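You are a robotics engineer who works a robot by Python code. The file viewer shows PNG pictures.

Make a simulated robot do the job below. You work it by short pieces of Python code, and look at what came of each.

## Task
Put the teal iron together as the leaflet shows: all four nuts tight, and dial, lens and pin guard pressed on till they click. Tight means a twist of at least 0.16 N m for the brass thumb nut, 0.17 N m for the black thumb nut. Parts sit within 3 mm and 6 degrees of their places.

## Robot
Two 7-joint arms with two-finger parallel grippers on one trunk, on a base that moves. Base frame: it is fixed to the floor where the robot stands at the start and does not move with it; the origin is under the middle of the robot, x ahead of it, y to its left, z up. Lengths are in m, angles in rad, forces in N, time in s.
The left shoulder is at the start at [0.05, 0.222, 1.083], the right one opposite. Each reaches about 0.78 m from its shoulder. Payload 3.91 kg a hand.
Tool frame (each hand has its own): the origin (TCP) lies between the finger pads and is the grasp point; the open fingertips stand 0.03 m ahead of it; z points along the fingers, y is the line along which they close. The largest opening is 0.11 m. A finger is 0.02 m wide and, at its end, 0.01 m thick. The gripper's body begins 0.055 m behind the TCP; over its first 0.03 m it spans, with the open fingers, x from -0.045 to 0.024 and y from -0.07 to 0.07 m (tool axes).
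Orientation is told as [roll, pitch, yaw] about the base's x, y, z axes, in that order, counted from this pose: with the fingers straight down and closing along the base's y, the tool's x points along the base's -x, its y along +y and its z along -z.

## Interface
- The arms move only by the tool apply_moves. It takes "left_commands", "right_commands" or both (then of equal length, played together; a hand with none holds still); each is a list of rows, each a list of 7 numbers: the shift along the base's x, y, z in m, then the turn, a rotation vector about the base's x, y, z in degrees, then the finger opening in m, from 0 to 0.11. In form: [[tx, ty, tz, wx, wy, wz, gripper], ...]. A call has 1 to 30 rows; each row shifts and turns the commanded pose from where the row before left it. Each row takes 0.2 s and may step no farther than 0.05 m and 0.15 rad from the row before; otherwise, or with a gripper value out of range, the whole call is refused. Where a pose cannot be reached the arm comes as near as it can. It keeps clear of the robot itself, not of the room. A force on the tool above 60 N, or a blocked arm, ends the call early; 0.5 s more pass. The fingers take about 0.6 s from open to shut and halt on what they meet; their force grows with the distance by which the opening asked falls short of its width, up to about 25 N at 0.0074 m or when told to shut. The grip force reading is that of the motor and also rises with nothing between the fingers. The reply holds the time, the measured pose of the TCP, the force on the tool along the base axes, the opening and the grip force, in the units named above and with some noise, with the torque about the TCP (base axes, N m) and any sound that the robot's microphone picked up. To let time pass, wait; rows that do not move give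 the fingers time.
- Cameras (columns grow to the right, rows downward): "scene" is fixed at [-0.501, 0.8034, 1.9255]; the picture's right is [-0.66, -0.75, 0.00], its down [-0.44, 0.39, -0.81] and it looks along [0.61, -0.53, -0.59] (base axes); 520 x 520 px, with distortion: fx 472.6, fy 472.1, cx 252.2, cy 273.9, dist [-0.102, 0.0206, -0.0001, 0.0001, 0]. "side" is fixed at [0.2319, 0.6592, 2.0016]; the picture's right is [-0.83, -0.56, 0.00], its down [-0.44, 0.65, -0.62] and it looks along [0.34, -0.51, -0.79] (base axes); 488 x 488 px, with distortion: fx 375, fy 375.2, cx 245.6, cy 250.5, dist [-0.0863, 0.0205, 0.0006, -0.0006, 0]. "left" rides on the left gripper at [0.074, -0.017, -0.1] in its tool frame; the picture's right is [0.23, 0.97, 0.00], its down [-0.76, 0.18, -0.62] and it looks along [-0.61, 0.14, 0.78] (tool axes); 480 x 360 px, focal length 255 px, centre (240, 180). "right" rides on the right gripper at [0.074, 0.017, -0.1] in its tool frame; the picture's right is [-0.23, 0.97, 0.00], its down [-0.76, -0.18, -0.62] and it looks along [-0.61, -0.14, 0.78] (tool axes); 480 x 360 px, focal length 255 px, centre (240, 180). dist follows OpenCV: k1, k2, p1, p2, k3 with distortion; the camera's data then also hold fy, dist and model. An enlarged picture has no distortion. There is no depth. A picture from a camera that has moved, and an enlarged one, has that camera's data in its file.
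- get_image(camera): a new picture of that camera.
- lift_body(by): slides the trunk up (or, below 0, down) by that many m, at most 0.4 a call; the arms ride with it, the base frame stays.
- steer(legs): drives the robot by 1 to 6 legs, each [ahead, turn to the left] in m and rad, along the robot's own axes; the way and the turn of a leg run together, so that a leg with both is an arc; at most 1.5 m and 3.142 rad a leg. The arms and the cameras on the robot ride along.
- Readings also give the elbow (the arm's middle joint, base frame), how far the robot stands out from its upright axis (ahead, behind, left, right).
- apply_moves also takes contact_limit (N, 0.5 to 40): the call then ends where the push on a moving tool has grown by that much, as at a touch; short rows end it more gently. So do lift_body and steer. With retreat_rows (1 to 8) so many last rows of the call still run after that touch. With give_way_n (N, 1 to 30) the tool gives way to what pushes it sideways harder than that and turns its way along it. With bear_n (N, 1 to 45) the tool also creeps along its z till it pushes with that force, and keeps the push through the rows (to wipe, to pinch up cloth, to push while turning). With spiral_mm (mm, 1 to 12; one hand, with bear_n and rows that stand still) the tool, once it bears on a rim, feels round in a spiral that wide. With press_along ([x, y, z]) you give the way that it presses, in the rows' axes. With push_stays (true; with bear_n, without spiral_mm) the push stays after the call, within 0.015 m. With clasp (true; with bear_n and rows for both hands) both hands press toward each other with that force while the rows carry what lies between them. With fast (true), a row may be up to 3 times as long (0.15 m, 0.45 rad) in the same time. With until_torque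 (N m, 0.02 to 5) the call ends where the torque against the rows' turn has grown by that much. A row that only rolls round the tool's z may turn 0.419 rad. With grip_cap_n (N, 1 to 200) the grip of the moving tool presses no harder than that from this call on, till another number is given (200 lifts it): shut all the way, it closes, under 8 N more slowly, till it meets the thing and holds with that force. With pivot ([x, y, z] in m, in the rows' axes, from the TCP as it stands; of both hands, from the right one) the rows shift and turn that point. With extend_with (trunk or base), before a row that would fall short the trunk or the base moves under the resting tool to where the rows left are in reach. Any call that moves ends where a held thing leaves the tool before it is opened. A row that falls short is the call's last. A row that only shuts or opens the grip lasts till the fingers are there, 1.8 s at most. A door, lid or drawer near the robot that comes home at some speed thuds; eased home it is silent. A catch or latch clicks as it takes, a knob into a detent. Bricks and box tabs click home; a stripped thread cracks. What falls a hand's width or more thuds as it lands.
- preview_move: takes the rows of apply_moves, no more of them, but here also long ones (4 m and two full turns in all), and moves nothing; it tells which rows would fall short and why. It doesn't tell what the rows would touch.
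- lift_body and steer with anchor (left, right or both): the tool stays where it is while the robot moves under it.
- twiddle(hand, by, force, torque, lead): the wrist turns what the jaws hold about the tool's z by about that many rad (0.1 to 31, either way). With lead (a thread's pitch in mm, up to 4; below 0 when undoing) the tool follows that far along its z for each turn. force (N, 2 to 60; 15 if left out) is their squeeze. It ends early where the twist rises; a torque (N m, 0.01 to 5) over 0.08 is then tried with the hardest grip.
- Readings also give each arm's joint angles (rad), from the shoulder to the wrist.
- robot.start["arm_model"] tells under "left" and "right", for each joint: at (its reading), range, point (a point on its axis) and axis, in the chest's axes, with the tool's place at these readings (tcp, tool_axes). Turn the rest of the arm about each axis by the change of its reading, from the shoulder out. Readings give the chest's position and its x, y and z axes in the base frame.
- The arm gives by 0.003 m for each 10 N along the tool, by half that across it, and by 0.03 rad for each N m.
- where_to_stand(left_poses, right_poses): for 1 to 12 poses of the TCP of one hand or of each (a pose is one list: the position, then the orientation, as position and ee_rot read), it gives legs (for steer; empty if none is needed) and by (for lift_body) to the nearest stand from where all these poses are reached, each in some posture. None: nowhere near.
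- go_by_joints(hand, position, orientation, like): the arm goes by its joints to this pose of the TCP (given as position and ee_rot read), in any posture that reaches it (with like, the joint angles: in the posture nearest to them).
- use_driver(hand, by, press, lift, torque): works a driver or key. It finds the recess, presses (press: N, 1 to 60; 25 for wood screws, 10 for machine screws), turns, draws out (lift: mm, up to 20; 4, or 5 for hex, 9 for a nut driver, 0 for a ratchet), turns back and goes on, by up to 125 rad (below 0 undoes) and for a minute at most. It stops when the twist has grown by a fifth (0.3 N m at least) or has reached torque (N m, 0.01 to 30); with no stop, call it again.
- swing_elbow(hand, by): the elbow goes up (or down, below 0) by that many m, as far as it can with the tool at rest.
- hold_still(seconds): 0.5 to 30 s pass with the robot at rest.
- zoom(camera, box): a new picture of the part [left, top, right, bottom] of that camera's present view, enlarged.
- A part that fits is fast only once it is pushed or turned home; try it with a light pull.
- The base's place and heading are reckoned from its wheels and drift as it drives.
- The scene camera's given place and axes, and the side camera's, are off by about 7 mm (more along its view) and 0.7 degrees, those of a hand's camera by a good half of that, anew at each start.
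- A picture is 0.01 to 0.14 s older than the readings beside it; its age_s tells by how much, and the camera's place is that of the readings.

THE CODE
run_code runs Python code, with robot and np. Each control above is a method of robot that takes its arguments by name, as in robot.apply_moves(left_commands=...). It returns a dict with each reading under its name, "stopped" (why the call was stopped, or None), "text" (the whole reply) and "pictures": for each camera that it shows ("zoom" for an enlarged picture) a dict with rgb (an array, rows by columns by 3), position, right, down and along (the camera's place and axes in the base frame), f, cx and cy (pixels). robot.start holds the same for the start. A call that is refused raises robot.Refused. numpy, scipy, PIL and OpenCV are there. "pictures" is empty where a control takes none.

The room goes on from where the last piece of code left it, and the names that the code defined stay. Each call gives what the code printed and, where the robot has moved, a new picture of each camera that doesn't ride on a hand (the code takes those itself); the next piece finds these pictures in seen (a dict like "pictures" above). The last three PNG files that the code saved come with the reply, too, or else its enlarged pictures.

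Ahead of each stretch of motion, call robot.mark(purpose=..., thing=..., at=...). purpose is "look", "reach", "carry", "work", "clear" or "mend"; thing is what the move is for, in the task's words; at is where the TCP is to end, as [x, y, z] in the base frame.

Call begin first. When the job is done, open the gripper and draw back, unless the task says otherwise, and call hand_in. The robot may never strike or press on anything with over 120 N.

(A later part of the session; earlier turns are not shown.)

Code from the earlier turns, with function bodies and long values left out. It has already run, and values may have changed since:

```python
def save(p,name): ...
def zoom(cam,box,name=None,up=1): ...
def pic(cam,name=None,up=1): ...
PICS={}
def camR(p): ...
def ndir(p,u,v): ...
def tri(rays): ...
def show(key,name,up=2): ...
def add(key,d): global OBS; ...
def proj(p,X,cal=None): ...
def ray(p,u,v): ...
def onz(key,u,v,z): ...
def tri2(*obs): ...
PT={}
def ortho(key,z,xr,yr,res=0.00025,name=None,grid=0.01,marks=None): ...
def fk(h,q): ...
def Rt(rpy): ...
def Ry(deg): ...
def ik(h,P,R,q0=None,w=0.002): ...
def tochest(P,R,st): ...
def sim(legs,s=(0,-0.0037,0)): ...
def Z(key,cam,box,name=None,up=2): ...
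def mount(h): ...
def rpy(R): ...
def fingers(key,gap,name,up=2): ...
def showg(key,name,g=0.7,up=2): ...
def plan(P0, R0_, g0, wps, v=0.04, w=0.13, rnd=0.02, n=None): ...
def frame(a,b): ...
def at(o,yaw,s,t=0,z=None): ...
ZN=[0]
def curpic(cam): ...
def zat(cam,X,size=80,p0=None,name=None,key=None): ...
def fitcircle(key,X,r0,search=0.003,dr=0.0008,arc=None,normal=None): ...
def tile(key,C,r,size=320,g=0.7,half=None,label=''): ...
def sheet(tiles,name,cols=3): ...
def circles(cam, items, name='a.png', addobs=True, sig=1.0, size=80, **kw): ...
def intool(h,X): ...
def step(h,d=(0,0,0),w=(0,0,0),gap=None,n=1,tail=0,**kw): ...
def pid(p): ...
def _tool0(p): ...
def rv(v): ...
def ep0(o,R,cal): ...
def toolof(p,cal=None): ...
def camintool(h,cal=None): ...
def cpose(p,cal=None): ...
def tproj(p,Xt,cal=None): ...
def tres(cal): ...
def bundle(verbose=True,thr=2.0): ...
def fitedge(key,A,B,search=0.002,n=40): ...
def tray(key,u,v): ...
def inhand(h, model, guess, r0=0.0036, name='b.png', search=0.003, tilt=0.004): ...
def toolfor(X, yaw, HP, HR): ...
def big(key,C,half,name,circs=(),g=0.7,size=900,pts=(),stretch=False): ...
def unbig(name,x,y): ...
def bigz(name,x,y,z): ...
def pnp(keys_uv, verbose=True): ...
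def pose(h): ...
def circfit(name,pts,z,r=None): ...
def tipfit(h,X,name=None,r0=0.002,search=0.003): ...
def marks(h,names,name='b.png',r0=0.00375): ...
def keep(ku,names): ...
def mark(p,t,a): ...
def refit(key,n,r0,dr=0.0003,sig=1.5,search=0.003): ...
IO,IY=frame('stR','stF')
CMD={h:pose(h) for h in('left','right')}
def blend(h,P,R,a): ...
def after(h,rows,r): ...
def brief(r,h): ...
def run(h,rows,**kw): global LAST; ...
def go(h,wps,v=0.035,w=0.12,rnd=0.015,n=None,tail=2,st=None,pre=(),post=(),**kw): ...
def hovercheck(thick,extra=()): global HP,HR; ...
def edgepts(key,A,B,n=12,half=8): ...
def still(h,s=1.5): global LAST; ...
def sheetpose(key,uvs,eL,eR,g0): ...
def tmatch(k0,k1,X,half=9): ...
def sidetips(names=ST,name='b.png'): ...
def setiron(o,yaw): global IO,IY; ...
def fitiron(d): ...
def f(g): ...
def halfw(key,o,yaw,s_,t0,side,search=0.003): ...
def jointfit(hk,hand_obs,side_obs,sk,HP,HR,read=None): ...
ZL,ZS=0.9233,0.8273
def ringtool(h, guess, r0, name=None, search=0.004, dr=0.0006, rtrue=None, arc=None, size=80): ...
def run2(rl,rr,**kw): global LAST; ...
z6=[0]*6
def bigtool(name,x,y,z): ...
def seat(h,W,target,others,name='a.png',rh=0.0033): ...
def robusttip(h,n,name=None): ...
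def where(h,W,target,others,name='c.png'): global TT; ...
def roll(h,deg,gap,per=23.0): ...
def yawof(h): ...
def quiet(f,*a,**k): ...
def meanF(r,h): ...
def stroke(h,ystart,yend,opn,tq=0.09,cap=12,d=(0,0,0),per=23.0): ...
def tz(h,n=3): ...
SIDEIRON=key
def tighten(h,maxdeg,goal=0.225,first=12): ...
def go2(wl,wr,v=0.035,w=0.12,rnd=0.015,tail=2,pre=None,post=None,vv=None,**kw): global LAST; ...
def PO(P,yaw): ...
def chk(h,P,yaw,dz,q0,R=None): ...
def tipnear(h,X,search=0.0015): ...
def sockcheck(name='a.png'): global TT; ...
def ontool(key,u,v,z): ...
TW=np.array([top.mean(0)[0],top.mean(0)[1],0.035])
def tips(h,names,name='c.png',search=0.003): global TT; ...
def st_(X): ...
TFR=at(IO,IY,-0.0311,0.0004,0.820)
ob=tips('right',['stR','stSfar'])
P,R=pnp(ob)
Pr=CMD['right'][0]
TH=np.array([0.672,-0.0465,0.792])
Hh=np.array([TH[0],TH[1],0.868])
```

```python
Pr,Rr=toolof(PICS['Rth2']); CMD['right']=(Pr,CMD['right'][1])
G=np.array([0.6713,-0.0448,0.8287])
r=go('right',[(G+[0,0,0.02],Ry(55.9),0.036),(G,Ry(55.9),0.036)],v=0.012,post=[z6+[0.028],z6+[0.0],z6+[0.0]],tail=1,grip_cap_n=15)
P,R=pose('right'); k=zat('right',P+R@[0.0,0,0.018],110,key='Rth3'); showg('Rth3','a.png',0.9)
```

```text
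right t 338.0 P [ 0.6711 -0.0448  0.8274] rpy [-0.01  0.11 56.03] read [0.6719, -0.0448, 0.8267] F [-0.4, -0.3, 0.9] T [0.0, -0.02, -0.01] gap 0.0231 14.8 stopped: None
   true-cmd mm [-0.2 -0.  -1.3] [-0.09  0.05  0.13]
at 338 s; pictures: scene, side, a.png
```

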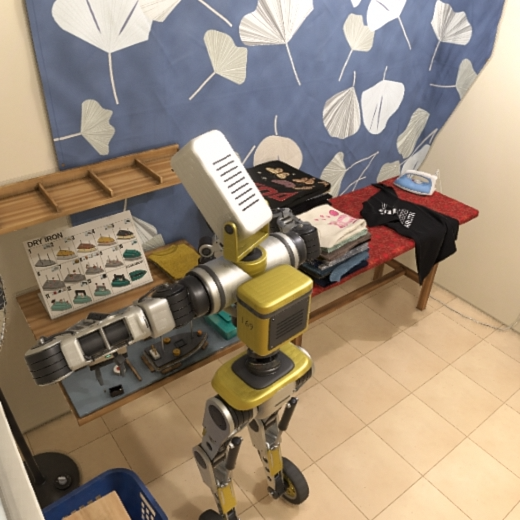

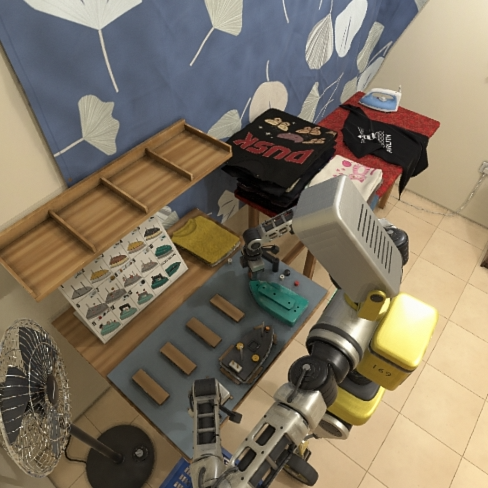

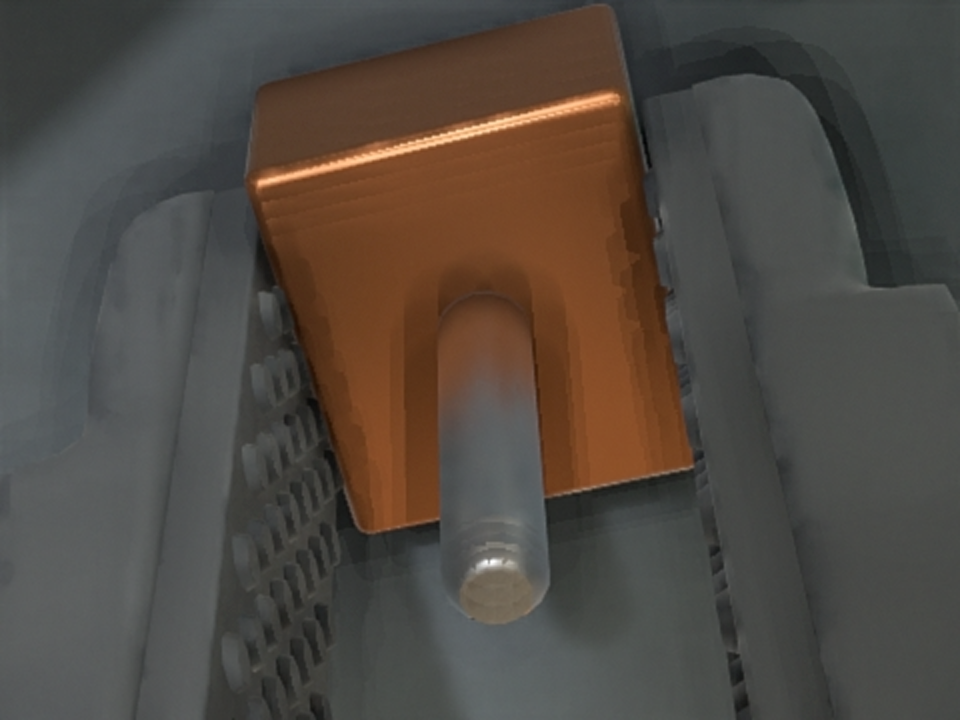

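```python
top=np.array([ontool('Rth3',u,v,0.021) for u,v in [(245,180),(629,88),(702,465),(360,537)]]); print(top*1000,top.mean(0)*1000)
print(ontool('Rth3',256,86,0.035)*1000,ontool('Rth3',611,2,0.035)*1000)
for z in (-0.005,-0.006,-0.007): print(ontool('Rth3',498,590,z)*1000)
HW=np.array([top.mean(0)[0],top.mean(0)[1],0.035])
HFR=at(IO,IY,0.0633,0.0007,0.820); Rp=Ry(IY+180)
Tr=HFR+[0,0,0.005]-Rp@HW+[-0.0015,0,0.0005]; print(Tr)
Pr=CMD['right'][0]
mark('carry','thermostat',Tr)
r=go('right',[(Pr+[0,0,0.06],None,0),([0.62,0.10,0.975],Ry(72),0),([Tr[0]+0.003,Tr[1]-0.003,0.98],Rp,0),([Tr[0],Tr[1],0.90],None,0),(Tr+[0,0,0.004],None,0)],v=0.038,w=0.14,tail=0,post=[[0,0,-0.002,0,0,0,0]]*2+[z6+[0]]*3)
PICS['R56']=curpic('right'); showg('R56','b.png')
ob=tips('right',['stF'])
P,R=pnp(ob); print(P,rpy(R),'block - frame',(P+R@HW-HFR)*1000)
k=zat('right',HFR,110,key='Rth4')
big('Rth4',HFR,0.028,'a.png',size=900,stretch=True)
```

```text
[[ 14.5643 -11.8401  21.    ]
 [ 15.0764  11.8197  21.    ]
 [-12.4999  11.8834  21.    ]
 [-12.9673 -11.6872  21.    ]] [ 1.0434  0.044  21.    ]
[ 14.2032 -12.0622  35.    ] [14.4939 11.6111 35.    ]
[ 0.1249 -0.0447 -5.    ]
[ 0.8835  0.0883 -6.    ]
[ 1.6421  0.2213 -7.    ]
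[0.5032 0.2085 0.8605]
right t 342.3 P [0.5011 0.2085 0.8587] rpy [ 0.18 -0.07 84.47] read [0.5014, 0.2087, 0.8594] F [0.2, -0.4, 0.5] T [0.0, -0.02, 0.0] gap 0.0231 14.6 stopped: None
   true-cmd mm [-2.1  0.  -1.8] [0.08 0.17 0.02]
pose offset [ 1.57  0.18  0.78 -0.4   0.84  0.61] res [-0.2  0.1]
[0.5027 0.2087 0.8595] [ 0.2265 -0.0385 84.5092] block - frame [-2.1519  0.2425  4.5134]
at 342 s; pictures: scene, side, b.png, c.png, a.png
```

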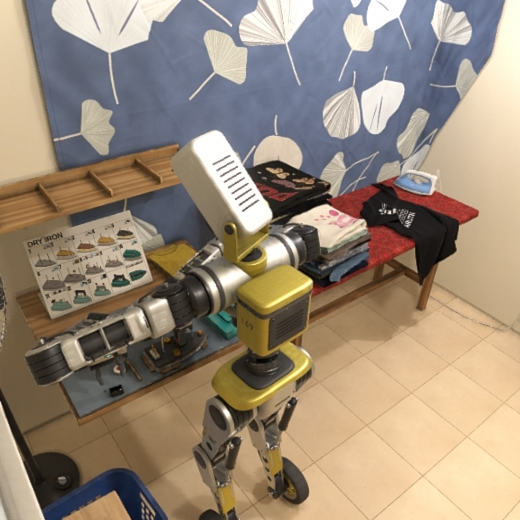

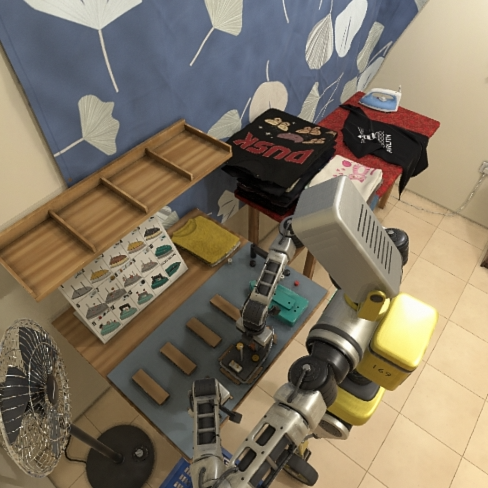

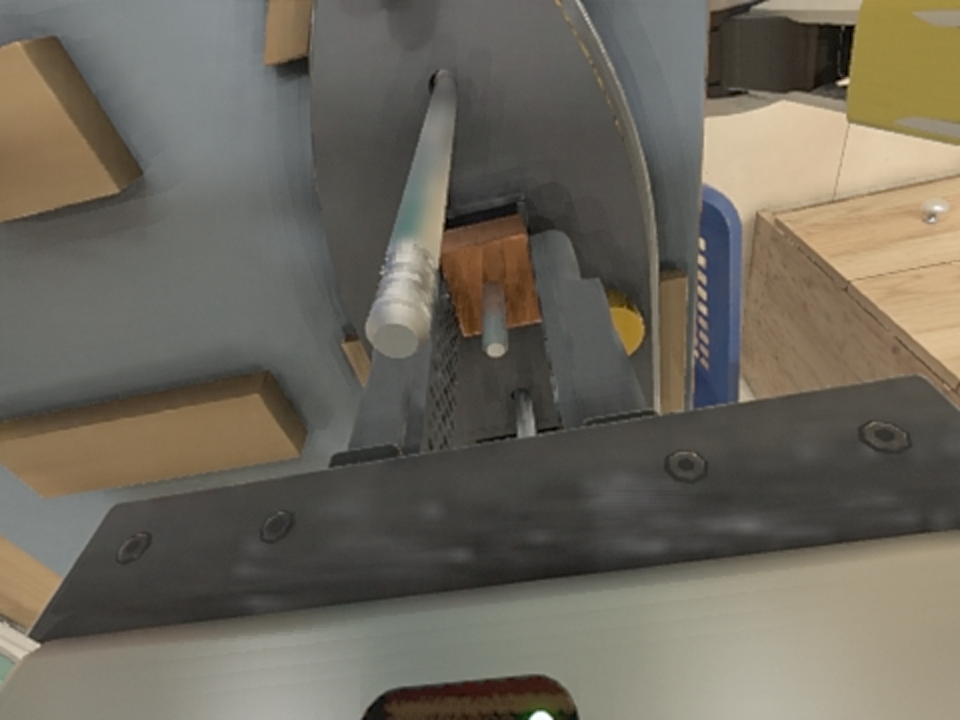

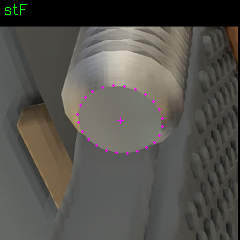

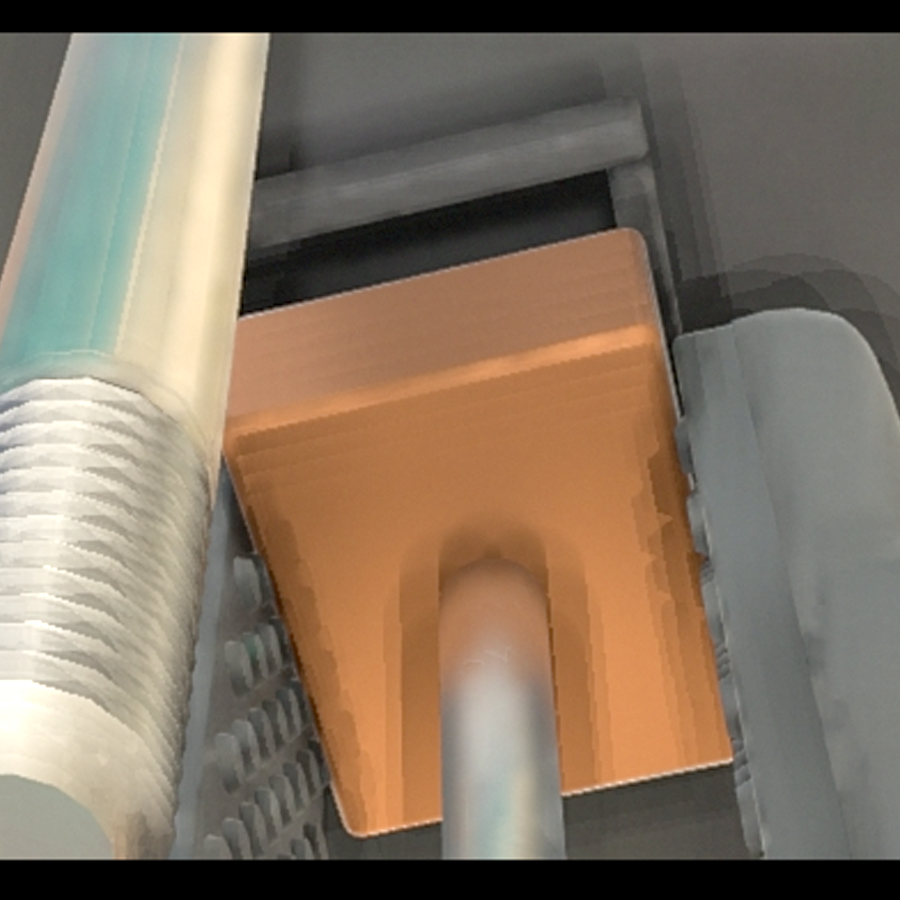

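```python
print('inner corner',st_(bigz('a.png',607,170,0.820)),'outer',st_(bigz('a.png',650,158,0.8195)),'inner edge left',st_(bigz('a.png',260,252,0.820)),'foot',st_(bigz('a.png',630,100,0.8163)))
zb=P[2]-0.035
print('block corner',st_(bigz('a.png',639,226,zb)),st_(bigz('a.png',245,318,zb)),'centre',st_(P+R@HW))
```

```text
inner corner [ 78.38 -11.88] outer [ 78.3  -14.38] inner edge left [78.22  8.58] foot [ 80.63 -13.88]
block corner [ 76.64 -13.08] [76.45  9.76] centre [63.27 -1.47]
at 342 s; pictures: none, as the robot has not moved
```

```python
HFR=at(IO,IY,0.0635,0.0006,0.820)
r=run('right',[[0.001,-0.0003,-0.001,0,0,0,0],[0.0008,-0.0002,-0.0018,0,0,0,0]]+[z6+[0]]*3)
ob=tips('right',['stF'])
P,R=pnp(ob); print(P,rpy(R),'block - frame',(P+R@HW-HFR)*1000)
k=zat('right',HFR,110,key='Rth4')
big('Rth4',HFR,0.028,'a.png',size=900,stretch=True)
```

```text
right t 343.4 P [0.5024 0.2083 0.8549] rpy [ 0.18 -0.06 84.52] read [0.505, 0.2072, 0.8565] F [-0.5, 0.0, -0.2] T [-0.01, 0.01, 0.03] gap 0.0231 14.1 stopped: None
   true-cmd mm [-2.1  0.2 -2.3] [0.06 0.13 0.06]
pose offset [ 2.57 -0.36  0.77 -0.1   1.45  1.  ] res [-0.3  0.1]
[0.505  0.2079 0.8557] [ 0.2636 -0.0458 84.5725] block - frame [ 0.1879 -0.391   0.6914]
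at 343 s; pictures: scene, side, c.png, a.png
```

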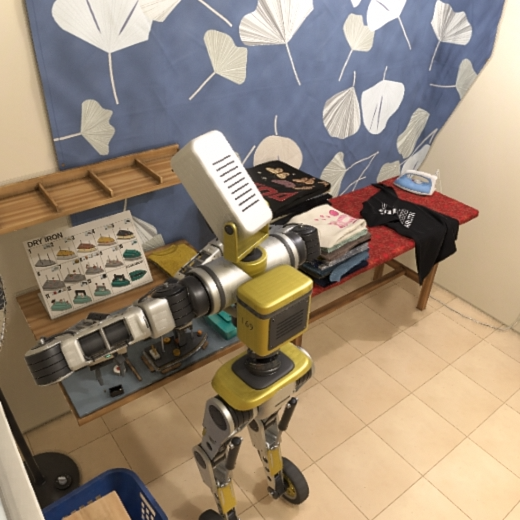

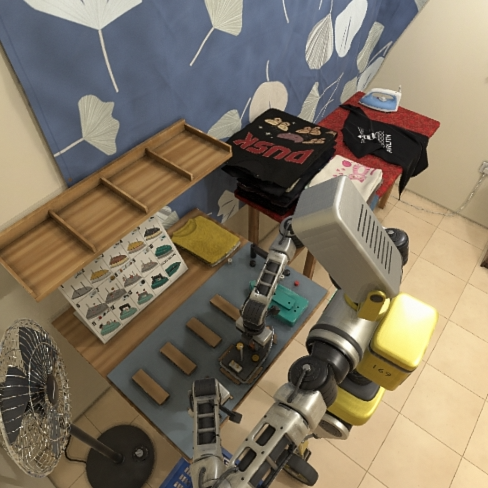

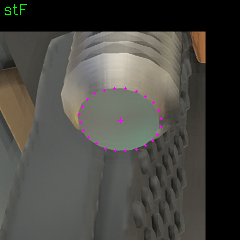

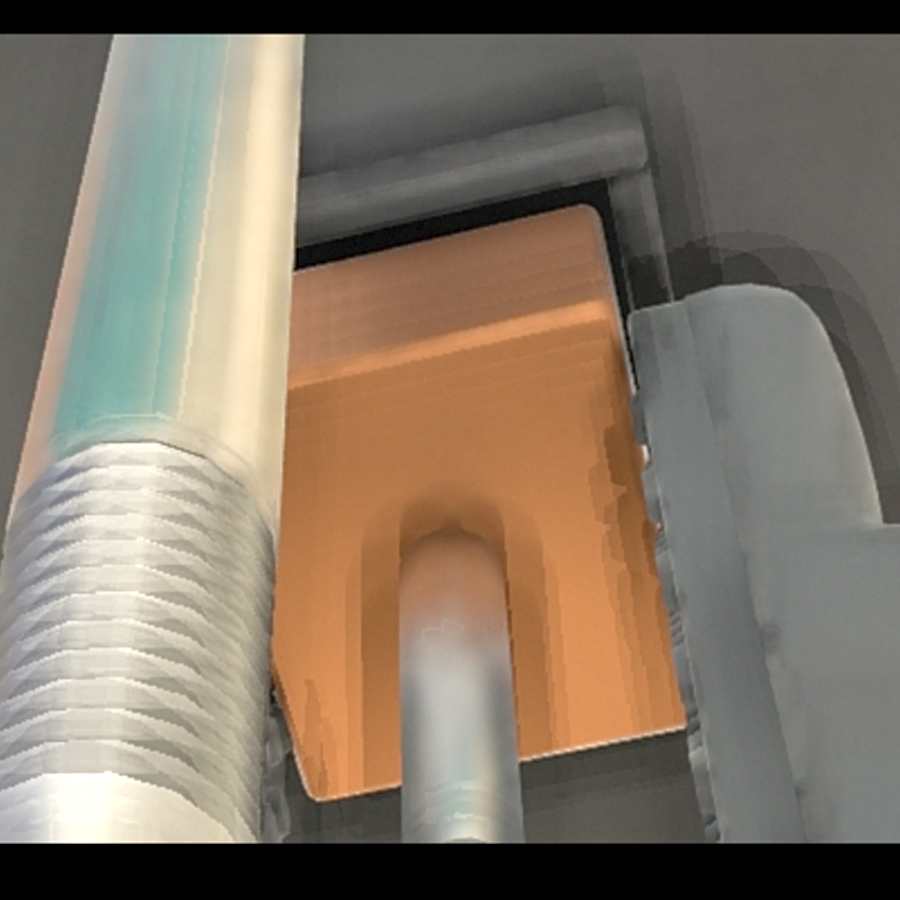

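```python
r=run('right',[[0,0,-0.0015,0,0,0,0]]*2+[[0,0,-0.001,0,0,0,0]]*4,contact_limit=4)
ob=tips('right',['stF'])
P,R=pnp(ob); print(P,rpy(R),'block - frame',(P+R@HW-HFR)*1000)
k=zat('right',HFR,110,key='Rth4')
big('Rth4',HFR,0.028,'a.png',size=900,stretch=True)
```

```text
right t 345.4 P [0.5029 0.2084 0.8511] rpy [ 0.27 -0.12 84.6 ] read [0.5049, 0.2074, 0.8509] F [-0.5, 0.2, 0.1] T [0.0, 0.01, -0.03] gap 0.0231 14.5 stopped: stopped in row 6 (right hand): the force on the tool changed by as much as was asked; the commanded pose now lies on the row's line, as far along as the tool got
pose offset [ 1.69 -0.84  0.06  0.47  1.    0.68] res [-0.2 -0. ]
[0.5046 0.2076 0.8511] [ 0.3252 -0.1439 84.6359] block - frame [-0.16   -0.6529 -3.8607]
at 345 s; pictures: scene, side, c.png, a.png
```

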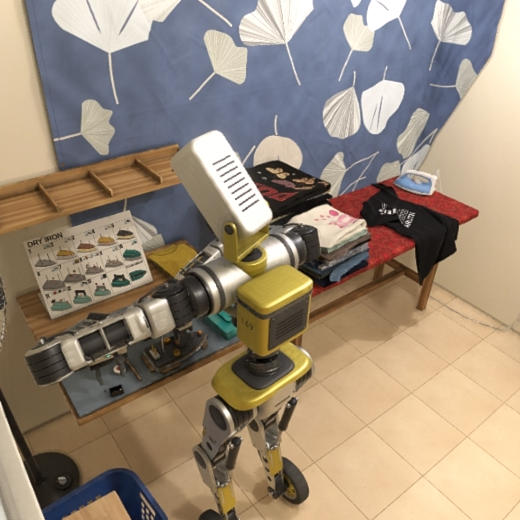

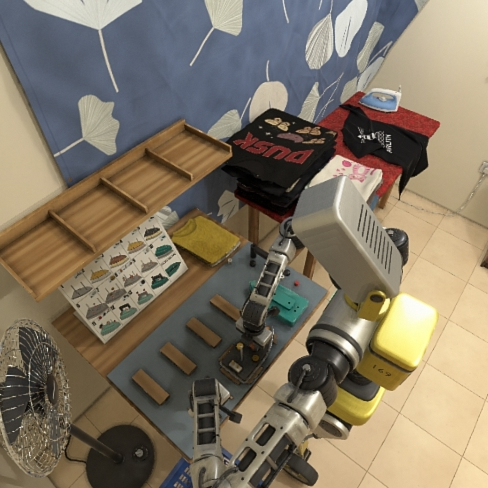

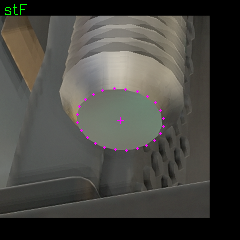

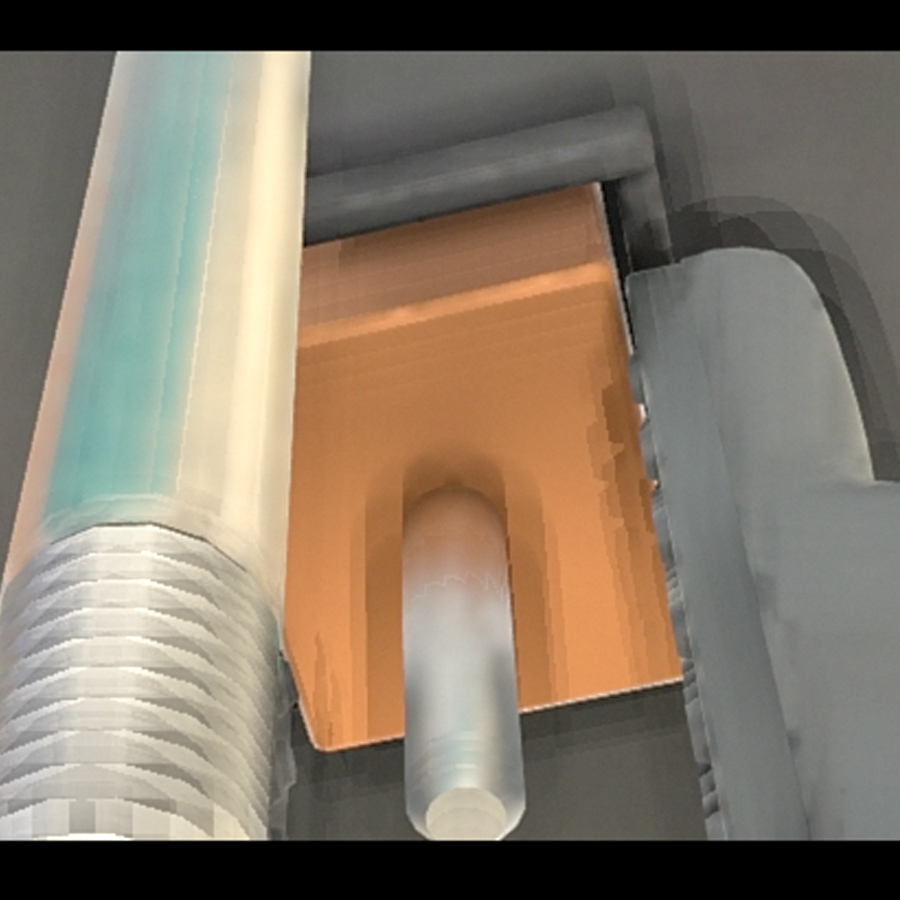

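```python
P,R=pose('right')
pts=[P+R@[-0.045,0,z] for z in(-0.055,-0.085,-0.10,-0.13)]+[P+R@[-0.062,0,-0.10]]
k=zat('side',P+R@[-0.02,0,-0.08],81); big(k,P+R@[-0.02,0,-0.08],0.11,'a.png',pts=pts,size=900)
k=zat('scene',P+R@[-0.02,0,-0.08],87); big(k,P+R@[-0.02,0,-0.08],0.13,'b.png',pts=pts,size=900)
for n in ['sp1','sp2']:
    k=zat('side',PT[n],81); C,r_,s=fitcircle(k,PT[n],0.008,search=0.004,dr=0.0003); print(n,C,r_,s,(C-PT[n])*1000)
```

```text
sp1 [ 0.7813 -0.0503  0.811 ] 0.007979114400564796 11.410065064645623 [-0.3124  0.0149  0.    ]
sp2 [ 0.5678 -0.0957  0.8108] 0.007935931774072612 10.765378878279343 [-0.589   0.0219  0.    ]
at 345 s; pictures: a.png, b.png
```

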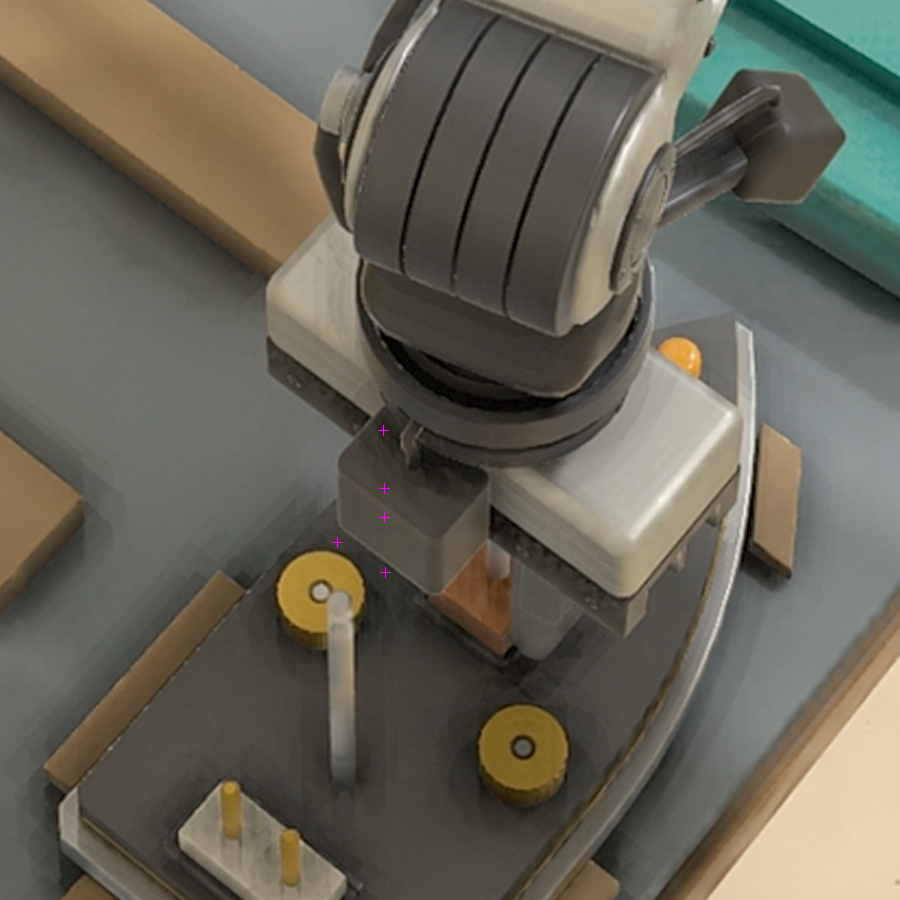

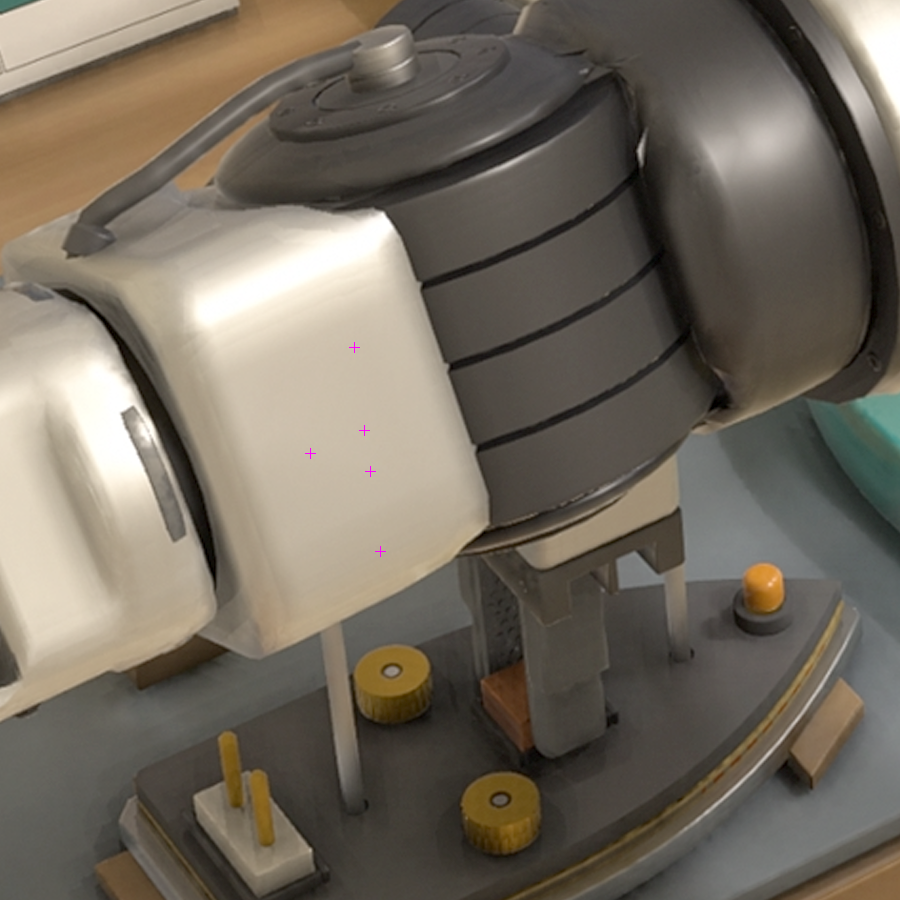

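```python
def RT(yaw,th=20): return Ry(yaw)@rv([0,np.radians(th),0])
SG=np.array([0.003,0,0.03])
X2=np.array([0.5680,-0.0957,0.8015]); R2=RT(88); G2=X2-R2@SG; print(G2)
Pr=CMD['right'][0]
mark('reach','spacer',G2)
r=go('right',[(Pr+[0,0,0.05],None,0.034),(Pr+[0.002,0,0.125],None,0.034),([0.545,0.06,0.975],RT(86,9),0.03),(G2+[0,0.005,0.075],RT(88,19),0.027),(G2+[0,0,0.028],R2,0.027)],v=0.04,w=0.14,pre=[z6+[0.034]])
PICS['R57']=curpic('right'); showg('R57','a.png')
k=zat('right',PT['sp2'],80); C,r_,s=fitcircle(k,PT['sp2'],0.008,search=0.004,dr=0.0003); Ci,ri,s2=fitcircle(k,C,0.0036,search=0.001,dr=0.0005); print(C,r_,s,Ci,ri)
big(k,C,0.018,'b.png',[(C,r_),(Ci,ri),([C[0],C[1],0.792],r_)],size=700)
k=zat('side',[0.505,0.22,0.83],81,key='sI'); showg('sI','c.png',0.7)
```

```text
[ 0.5685 -0.0826  0.8287]
right t 349.4 P [ 0.57   -0.0822  0.8541] rpy [-0.22 20.03 87.66] read [0.5715, -0.0822, 0.8562] F [0.6, -0.2, -0.2] T [0.0, 0.02, 0.01] gap 0.0274 0.1 stopped: None
   true-cmd mm [ 1.6  0.4 -2.6] [-0.04 -0.21 -0.27]
[ 0.5671 -0.0962  0.8108] 0.007915736765960416 10.50130678583955 [ 0.5671 -0.0962  0.8108] 0.0036189591602022475
at 349 s; pictures: scene, side, a.png, b.png, c.png
```

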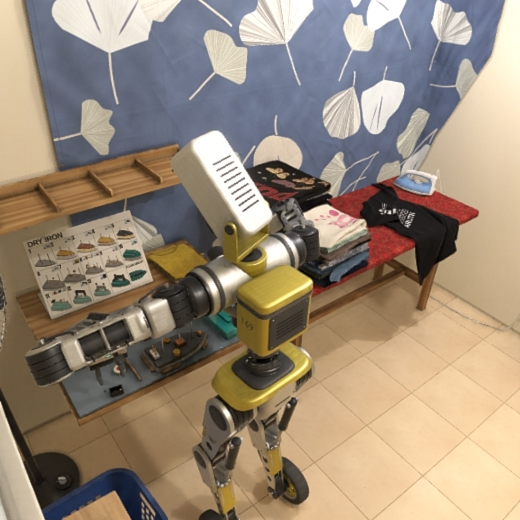

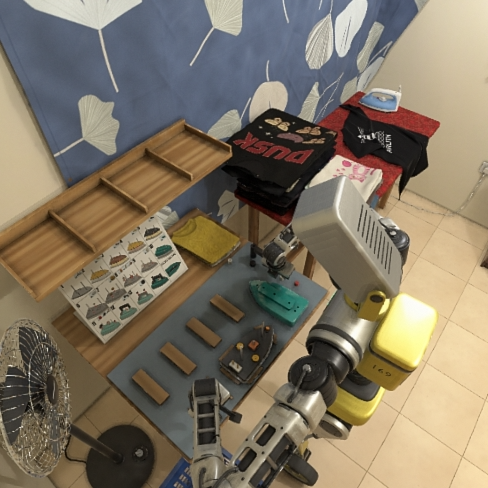

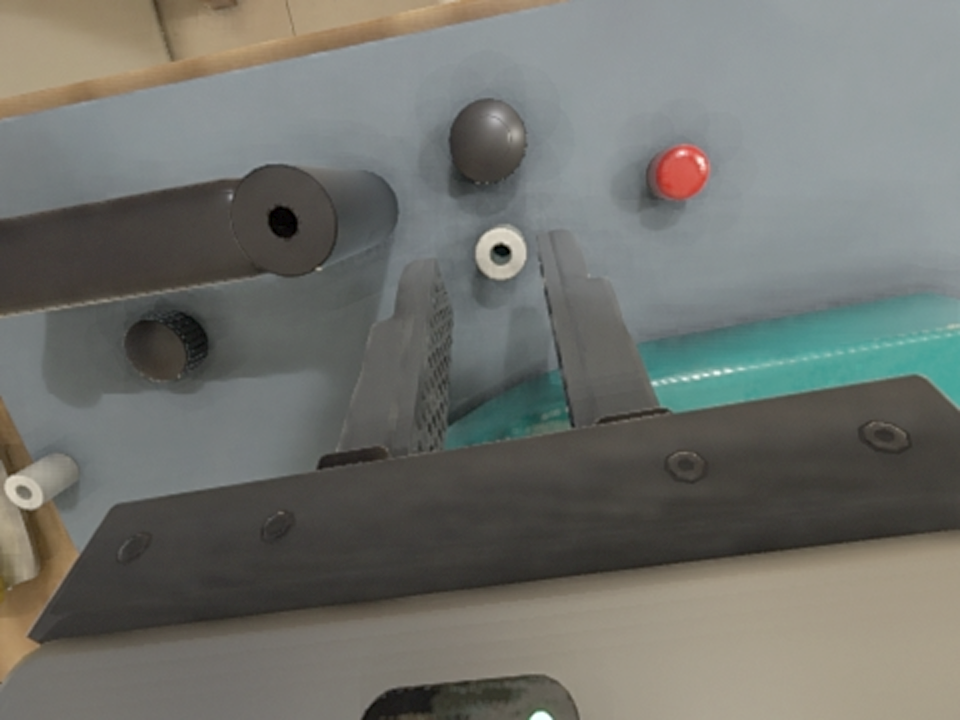

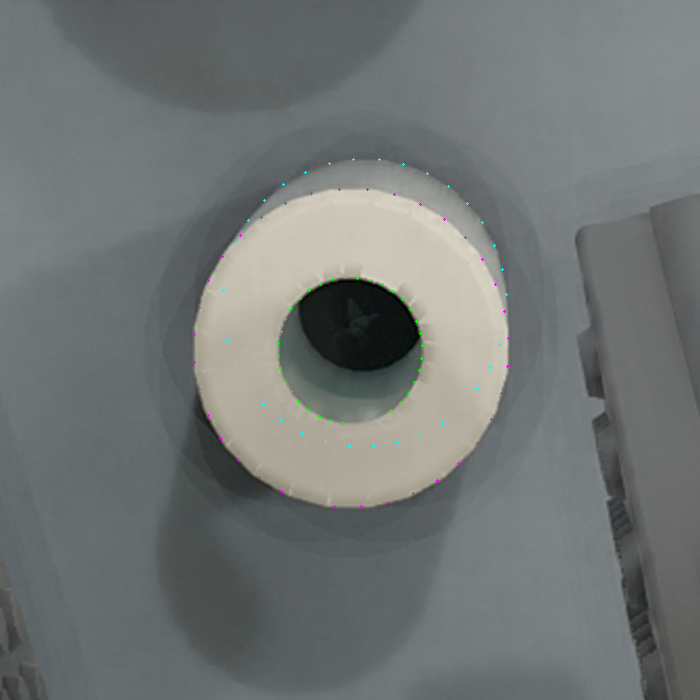

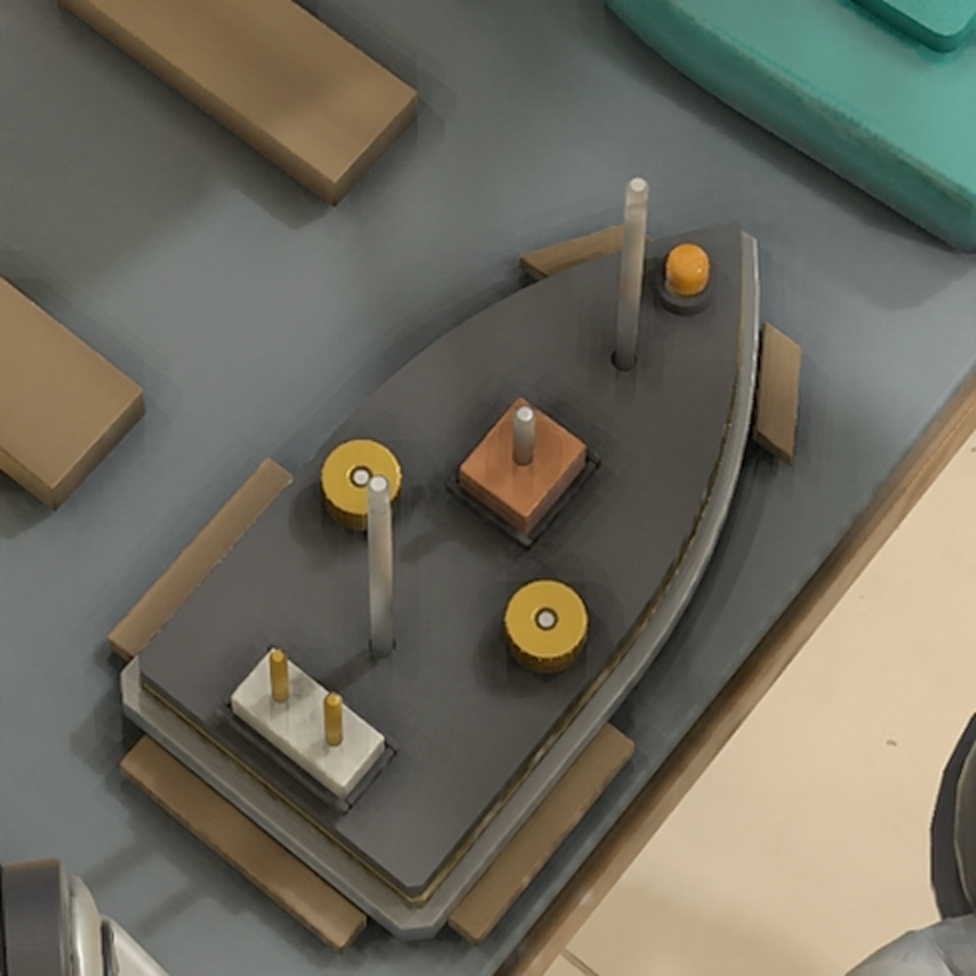

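```python
Pp,Rp_=toolof(PICS[k if False else 'z%d'%(ZN[0])]) if False else (None,None)
kk=[x for x in PICS if x.startswith('z') and PICS[x]['cam']=='right'][-1]; Pp,_=toolof(PICS[kk]); print(Pp)
G2=np.array([C[0],C[1],0.8015])-R2@SG
CMD['right']=(np.array([Pp[0],Pp[1],0.8555]),CMD['right'][1])
r=go('right',[(G2+[0,0,0.015],R2,0.027),(G2,R2,0.027)],v=0.01,post=[z6+[0.02],z6+[0.0],z6+[0.0]],tail=1,grip_cap_n=15)
P,R=pose('right'); X=P+R@SG; X[2]=0.811
k=zat('right',X,80); C,r_,s=fitcircle(k,X,0.0036,search=0.004,dr=0.0002); Co,ro,so=fitcircle(k,C,0.008,search=0.0005,dr=0.0002); print(C,r_,s,Co,ro)
big(k,C,0.018,'b.png',[(C,r_),([C[0],C[1],0.792],0.008),([C[0],C[1],0.792],0.0036)],size=700)
```

```text
[ 0.57   -0.0822  0.8541]
right t 351.9 P [ 0.5672 -0.0829  0.8302] rpy [-0.36 20.03 87.65] read [0.5684, -0.0831, 0.8289] F [-1.0, 1.2, 0.6] T [-0.03, -0.04, 0.01] gap 0.0143 13.8 stopped: None
   true-cmd mm [-0.4  0.2  1.6] [-0.05 -0.34 -0.23]
[ 0.5669 -0.0948  0.811 ] 0.003652500379767763 9.28706557444486 [ 0.5669 -0.0947  0.811 ] 0.008004029268107365
at 352 s; pictures: scene, side, b.png
```

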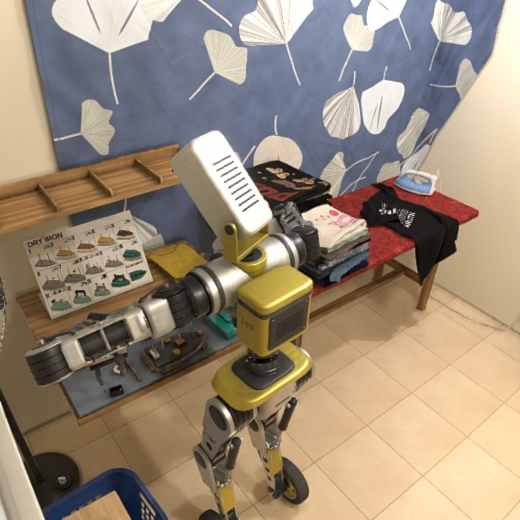

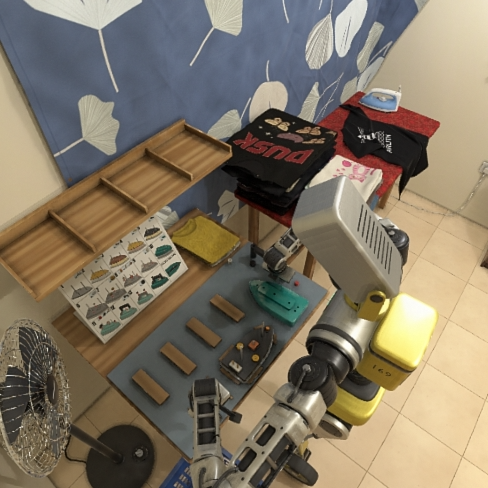

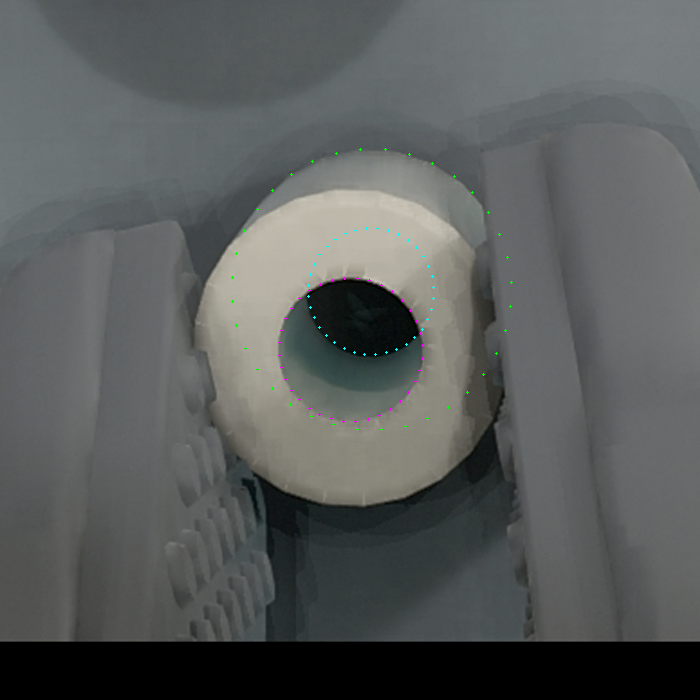

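```python
P,R=toolof(PICS[k]); dz=0.8294-P[2]
SW=(np.array([C[0],C[1],0.792-dz])-P)@R; SA=R[2].copy(); print(SW*1000,SA)
Rs=rv([0,0,np.radians(84.45-87.65)])@R
Ts=PT['stF']+[0,0,0.004]-Rs@SW+[-0.001,0,0]; print(Ts)
Pr=CMD['right'][0]
mark('carry','spacer',Ts-[0,0,0.111])
r=go('right',[(Pr+[0,0,0.06],None,0),([0.52,0.08,0.975],Rs,0),(Ts+[0,0,0.012],None,0),(Ts+[0,0,0.003],None,0)],v=0.036,tail=0,post=[[0,0,-0.0015,0,0,0,0]]*2+[z6+[0]]*3)
def spcheck(stud,others,name='a.png'):
    ob=tips('right',others); P,R=pnp(ob) if len(ob) else pose('right'); B=P+R@SW; print(P,rpy(R),'spacer - stud',(B-PT[stud])*1000)
    k=zat('right',B,80); big(k,B+[0,0,0.008],0.016,name,[(PT[stud],0.002),(B,0.0036),(B+R@SA*0.019,0.0036)],size=700,stretch=True); return P,R
PICS['R58']=curpic('right'); showg('R58','b.png')
```

```text
[-1.7058  0.004  39.1877] [ 0.3426 -0.0059 -0.9395]
[0.4993 0.1729 0.9647]
right t 355.4 P [0.5004 0.1742 0.9653] rpy [-0.45 20.27 84.77] read [0.4995, 0.1716, 0.9659] F [0.1, 0.4, -0.5] T [0.0, -0.04, -0.01] gap 0.0143 14.3 stopped: None
   true-cmd mm [1.1 1.3 0.6] [-0.24 -0.06  0.35]
at 355 s; pictures: scene, side, b.png
```

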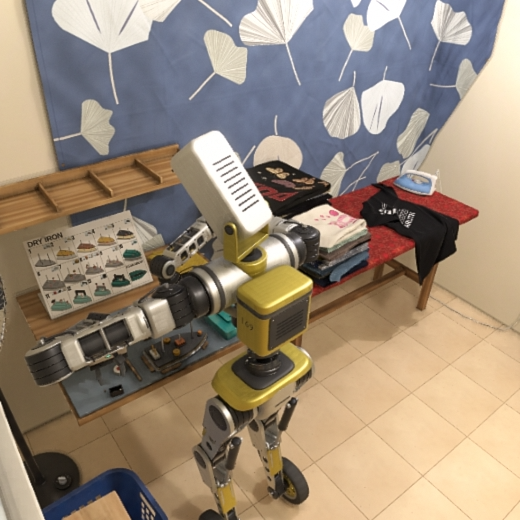

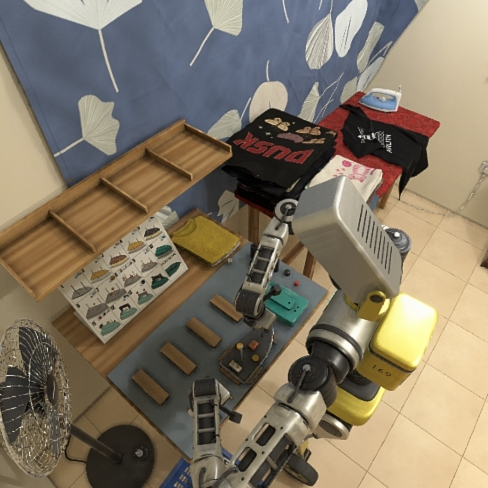

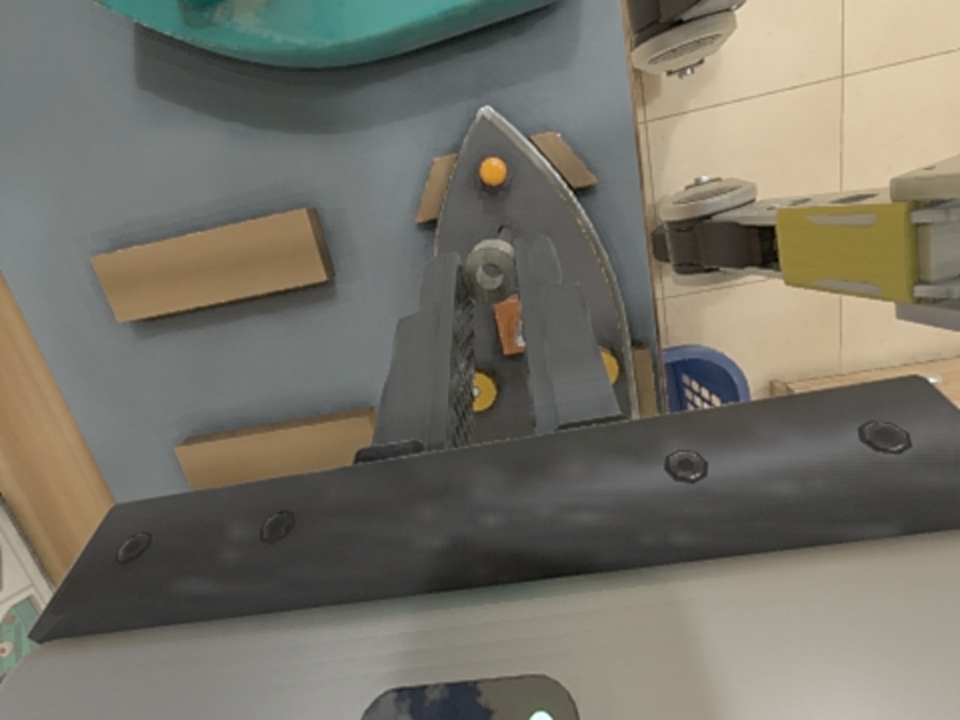

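```python
P,R=pose('right'); B=P+R@SW; print((B-PT['stF'])*1000)
k=zat('right',B,80); big(k,B+[0,0,0.008],0.016,'a.png',[(PT['stF'],0.002),(B,0.0036),(B+R@SA*0.019,0.0036)],size=800,stretch=True)
k2=zat('side',PT['stF'],81); big(k2,PT['stF'],0.03,'b.png',[(PT['stF'],0.002),(B,0.008)],size=600,stretch=True)
```

```text
[0.2121 1.146  4.6675]
at 355 s; pictures: a.png, b.png
```

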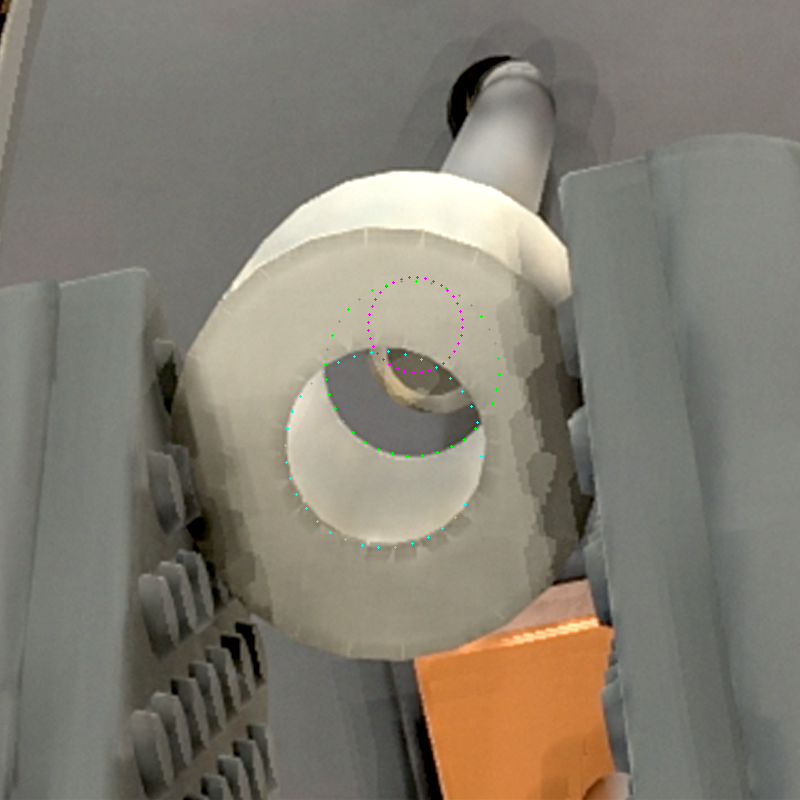

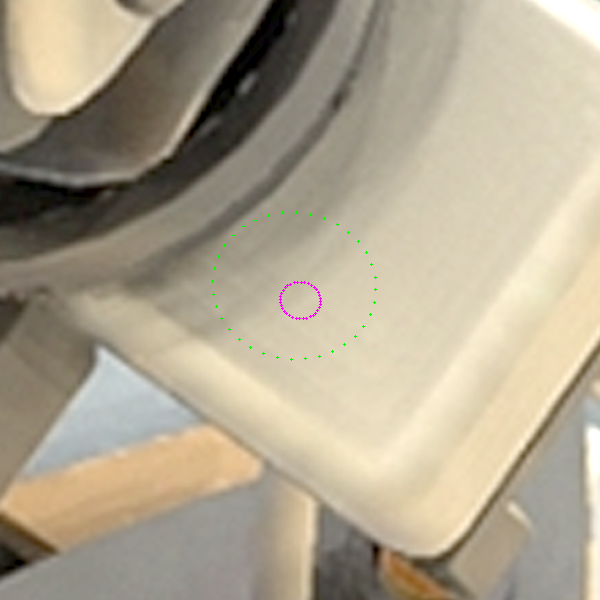

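```python
S_=bigz('a.png',434,349,ZL); e=(B-S_); print(e*1000)
d=-e[:2]
r=run('right',[[d[0],d[1],-0.001,0,0,0,0],z6+[0]]+[[0,0,-0.003,0,0,0,0]]*4,contact_limit=3)
P,R=pose('right'); B=P+R@SW; print((B-PT['stF'])*1000)
k=zat('right',B,80); big(k,B+[0,0,0.008],0.016,'a.png',[(PT['stF'],0.002),(B,0.0036),(B+R@SA*0.019,0.0036)],size=800,stretch=True)
```

```text
[ 0.6867 -0.0727  4.6675]
right t 357.0 P [0.4984 0.1744 0.9511] rpy [-0.45 20.25 84.77] read [0.498, 0.1737, 0.9512] F [0.4, -0.3, -0.2] T [0.0, 0.01, 0.03] gap 0.0143 14.2 stopped: None
   true-cmd mm [-0.5  1.1 -0.7] [-0.16 -0.05  0.26]
[-1.7808  1.3947 -9.5251]
at 357 s; pictures: scene, side, a.png
```

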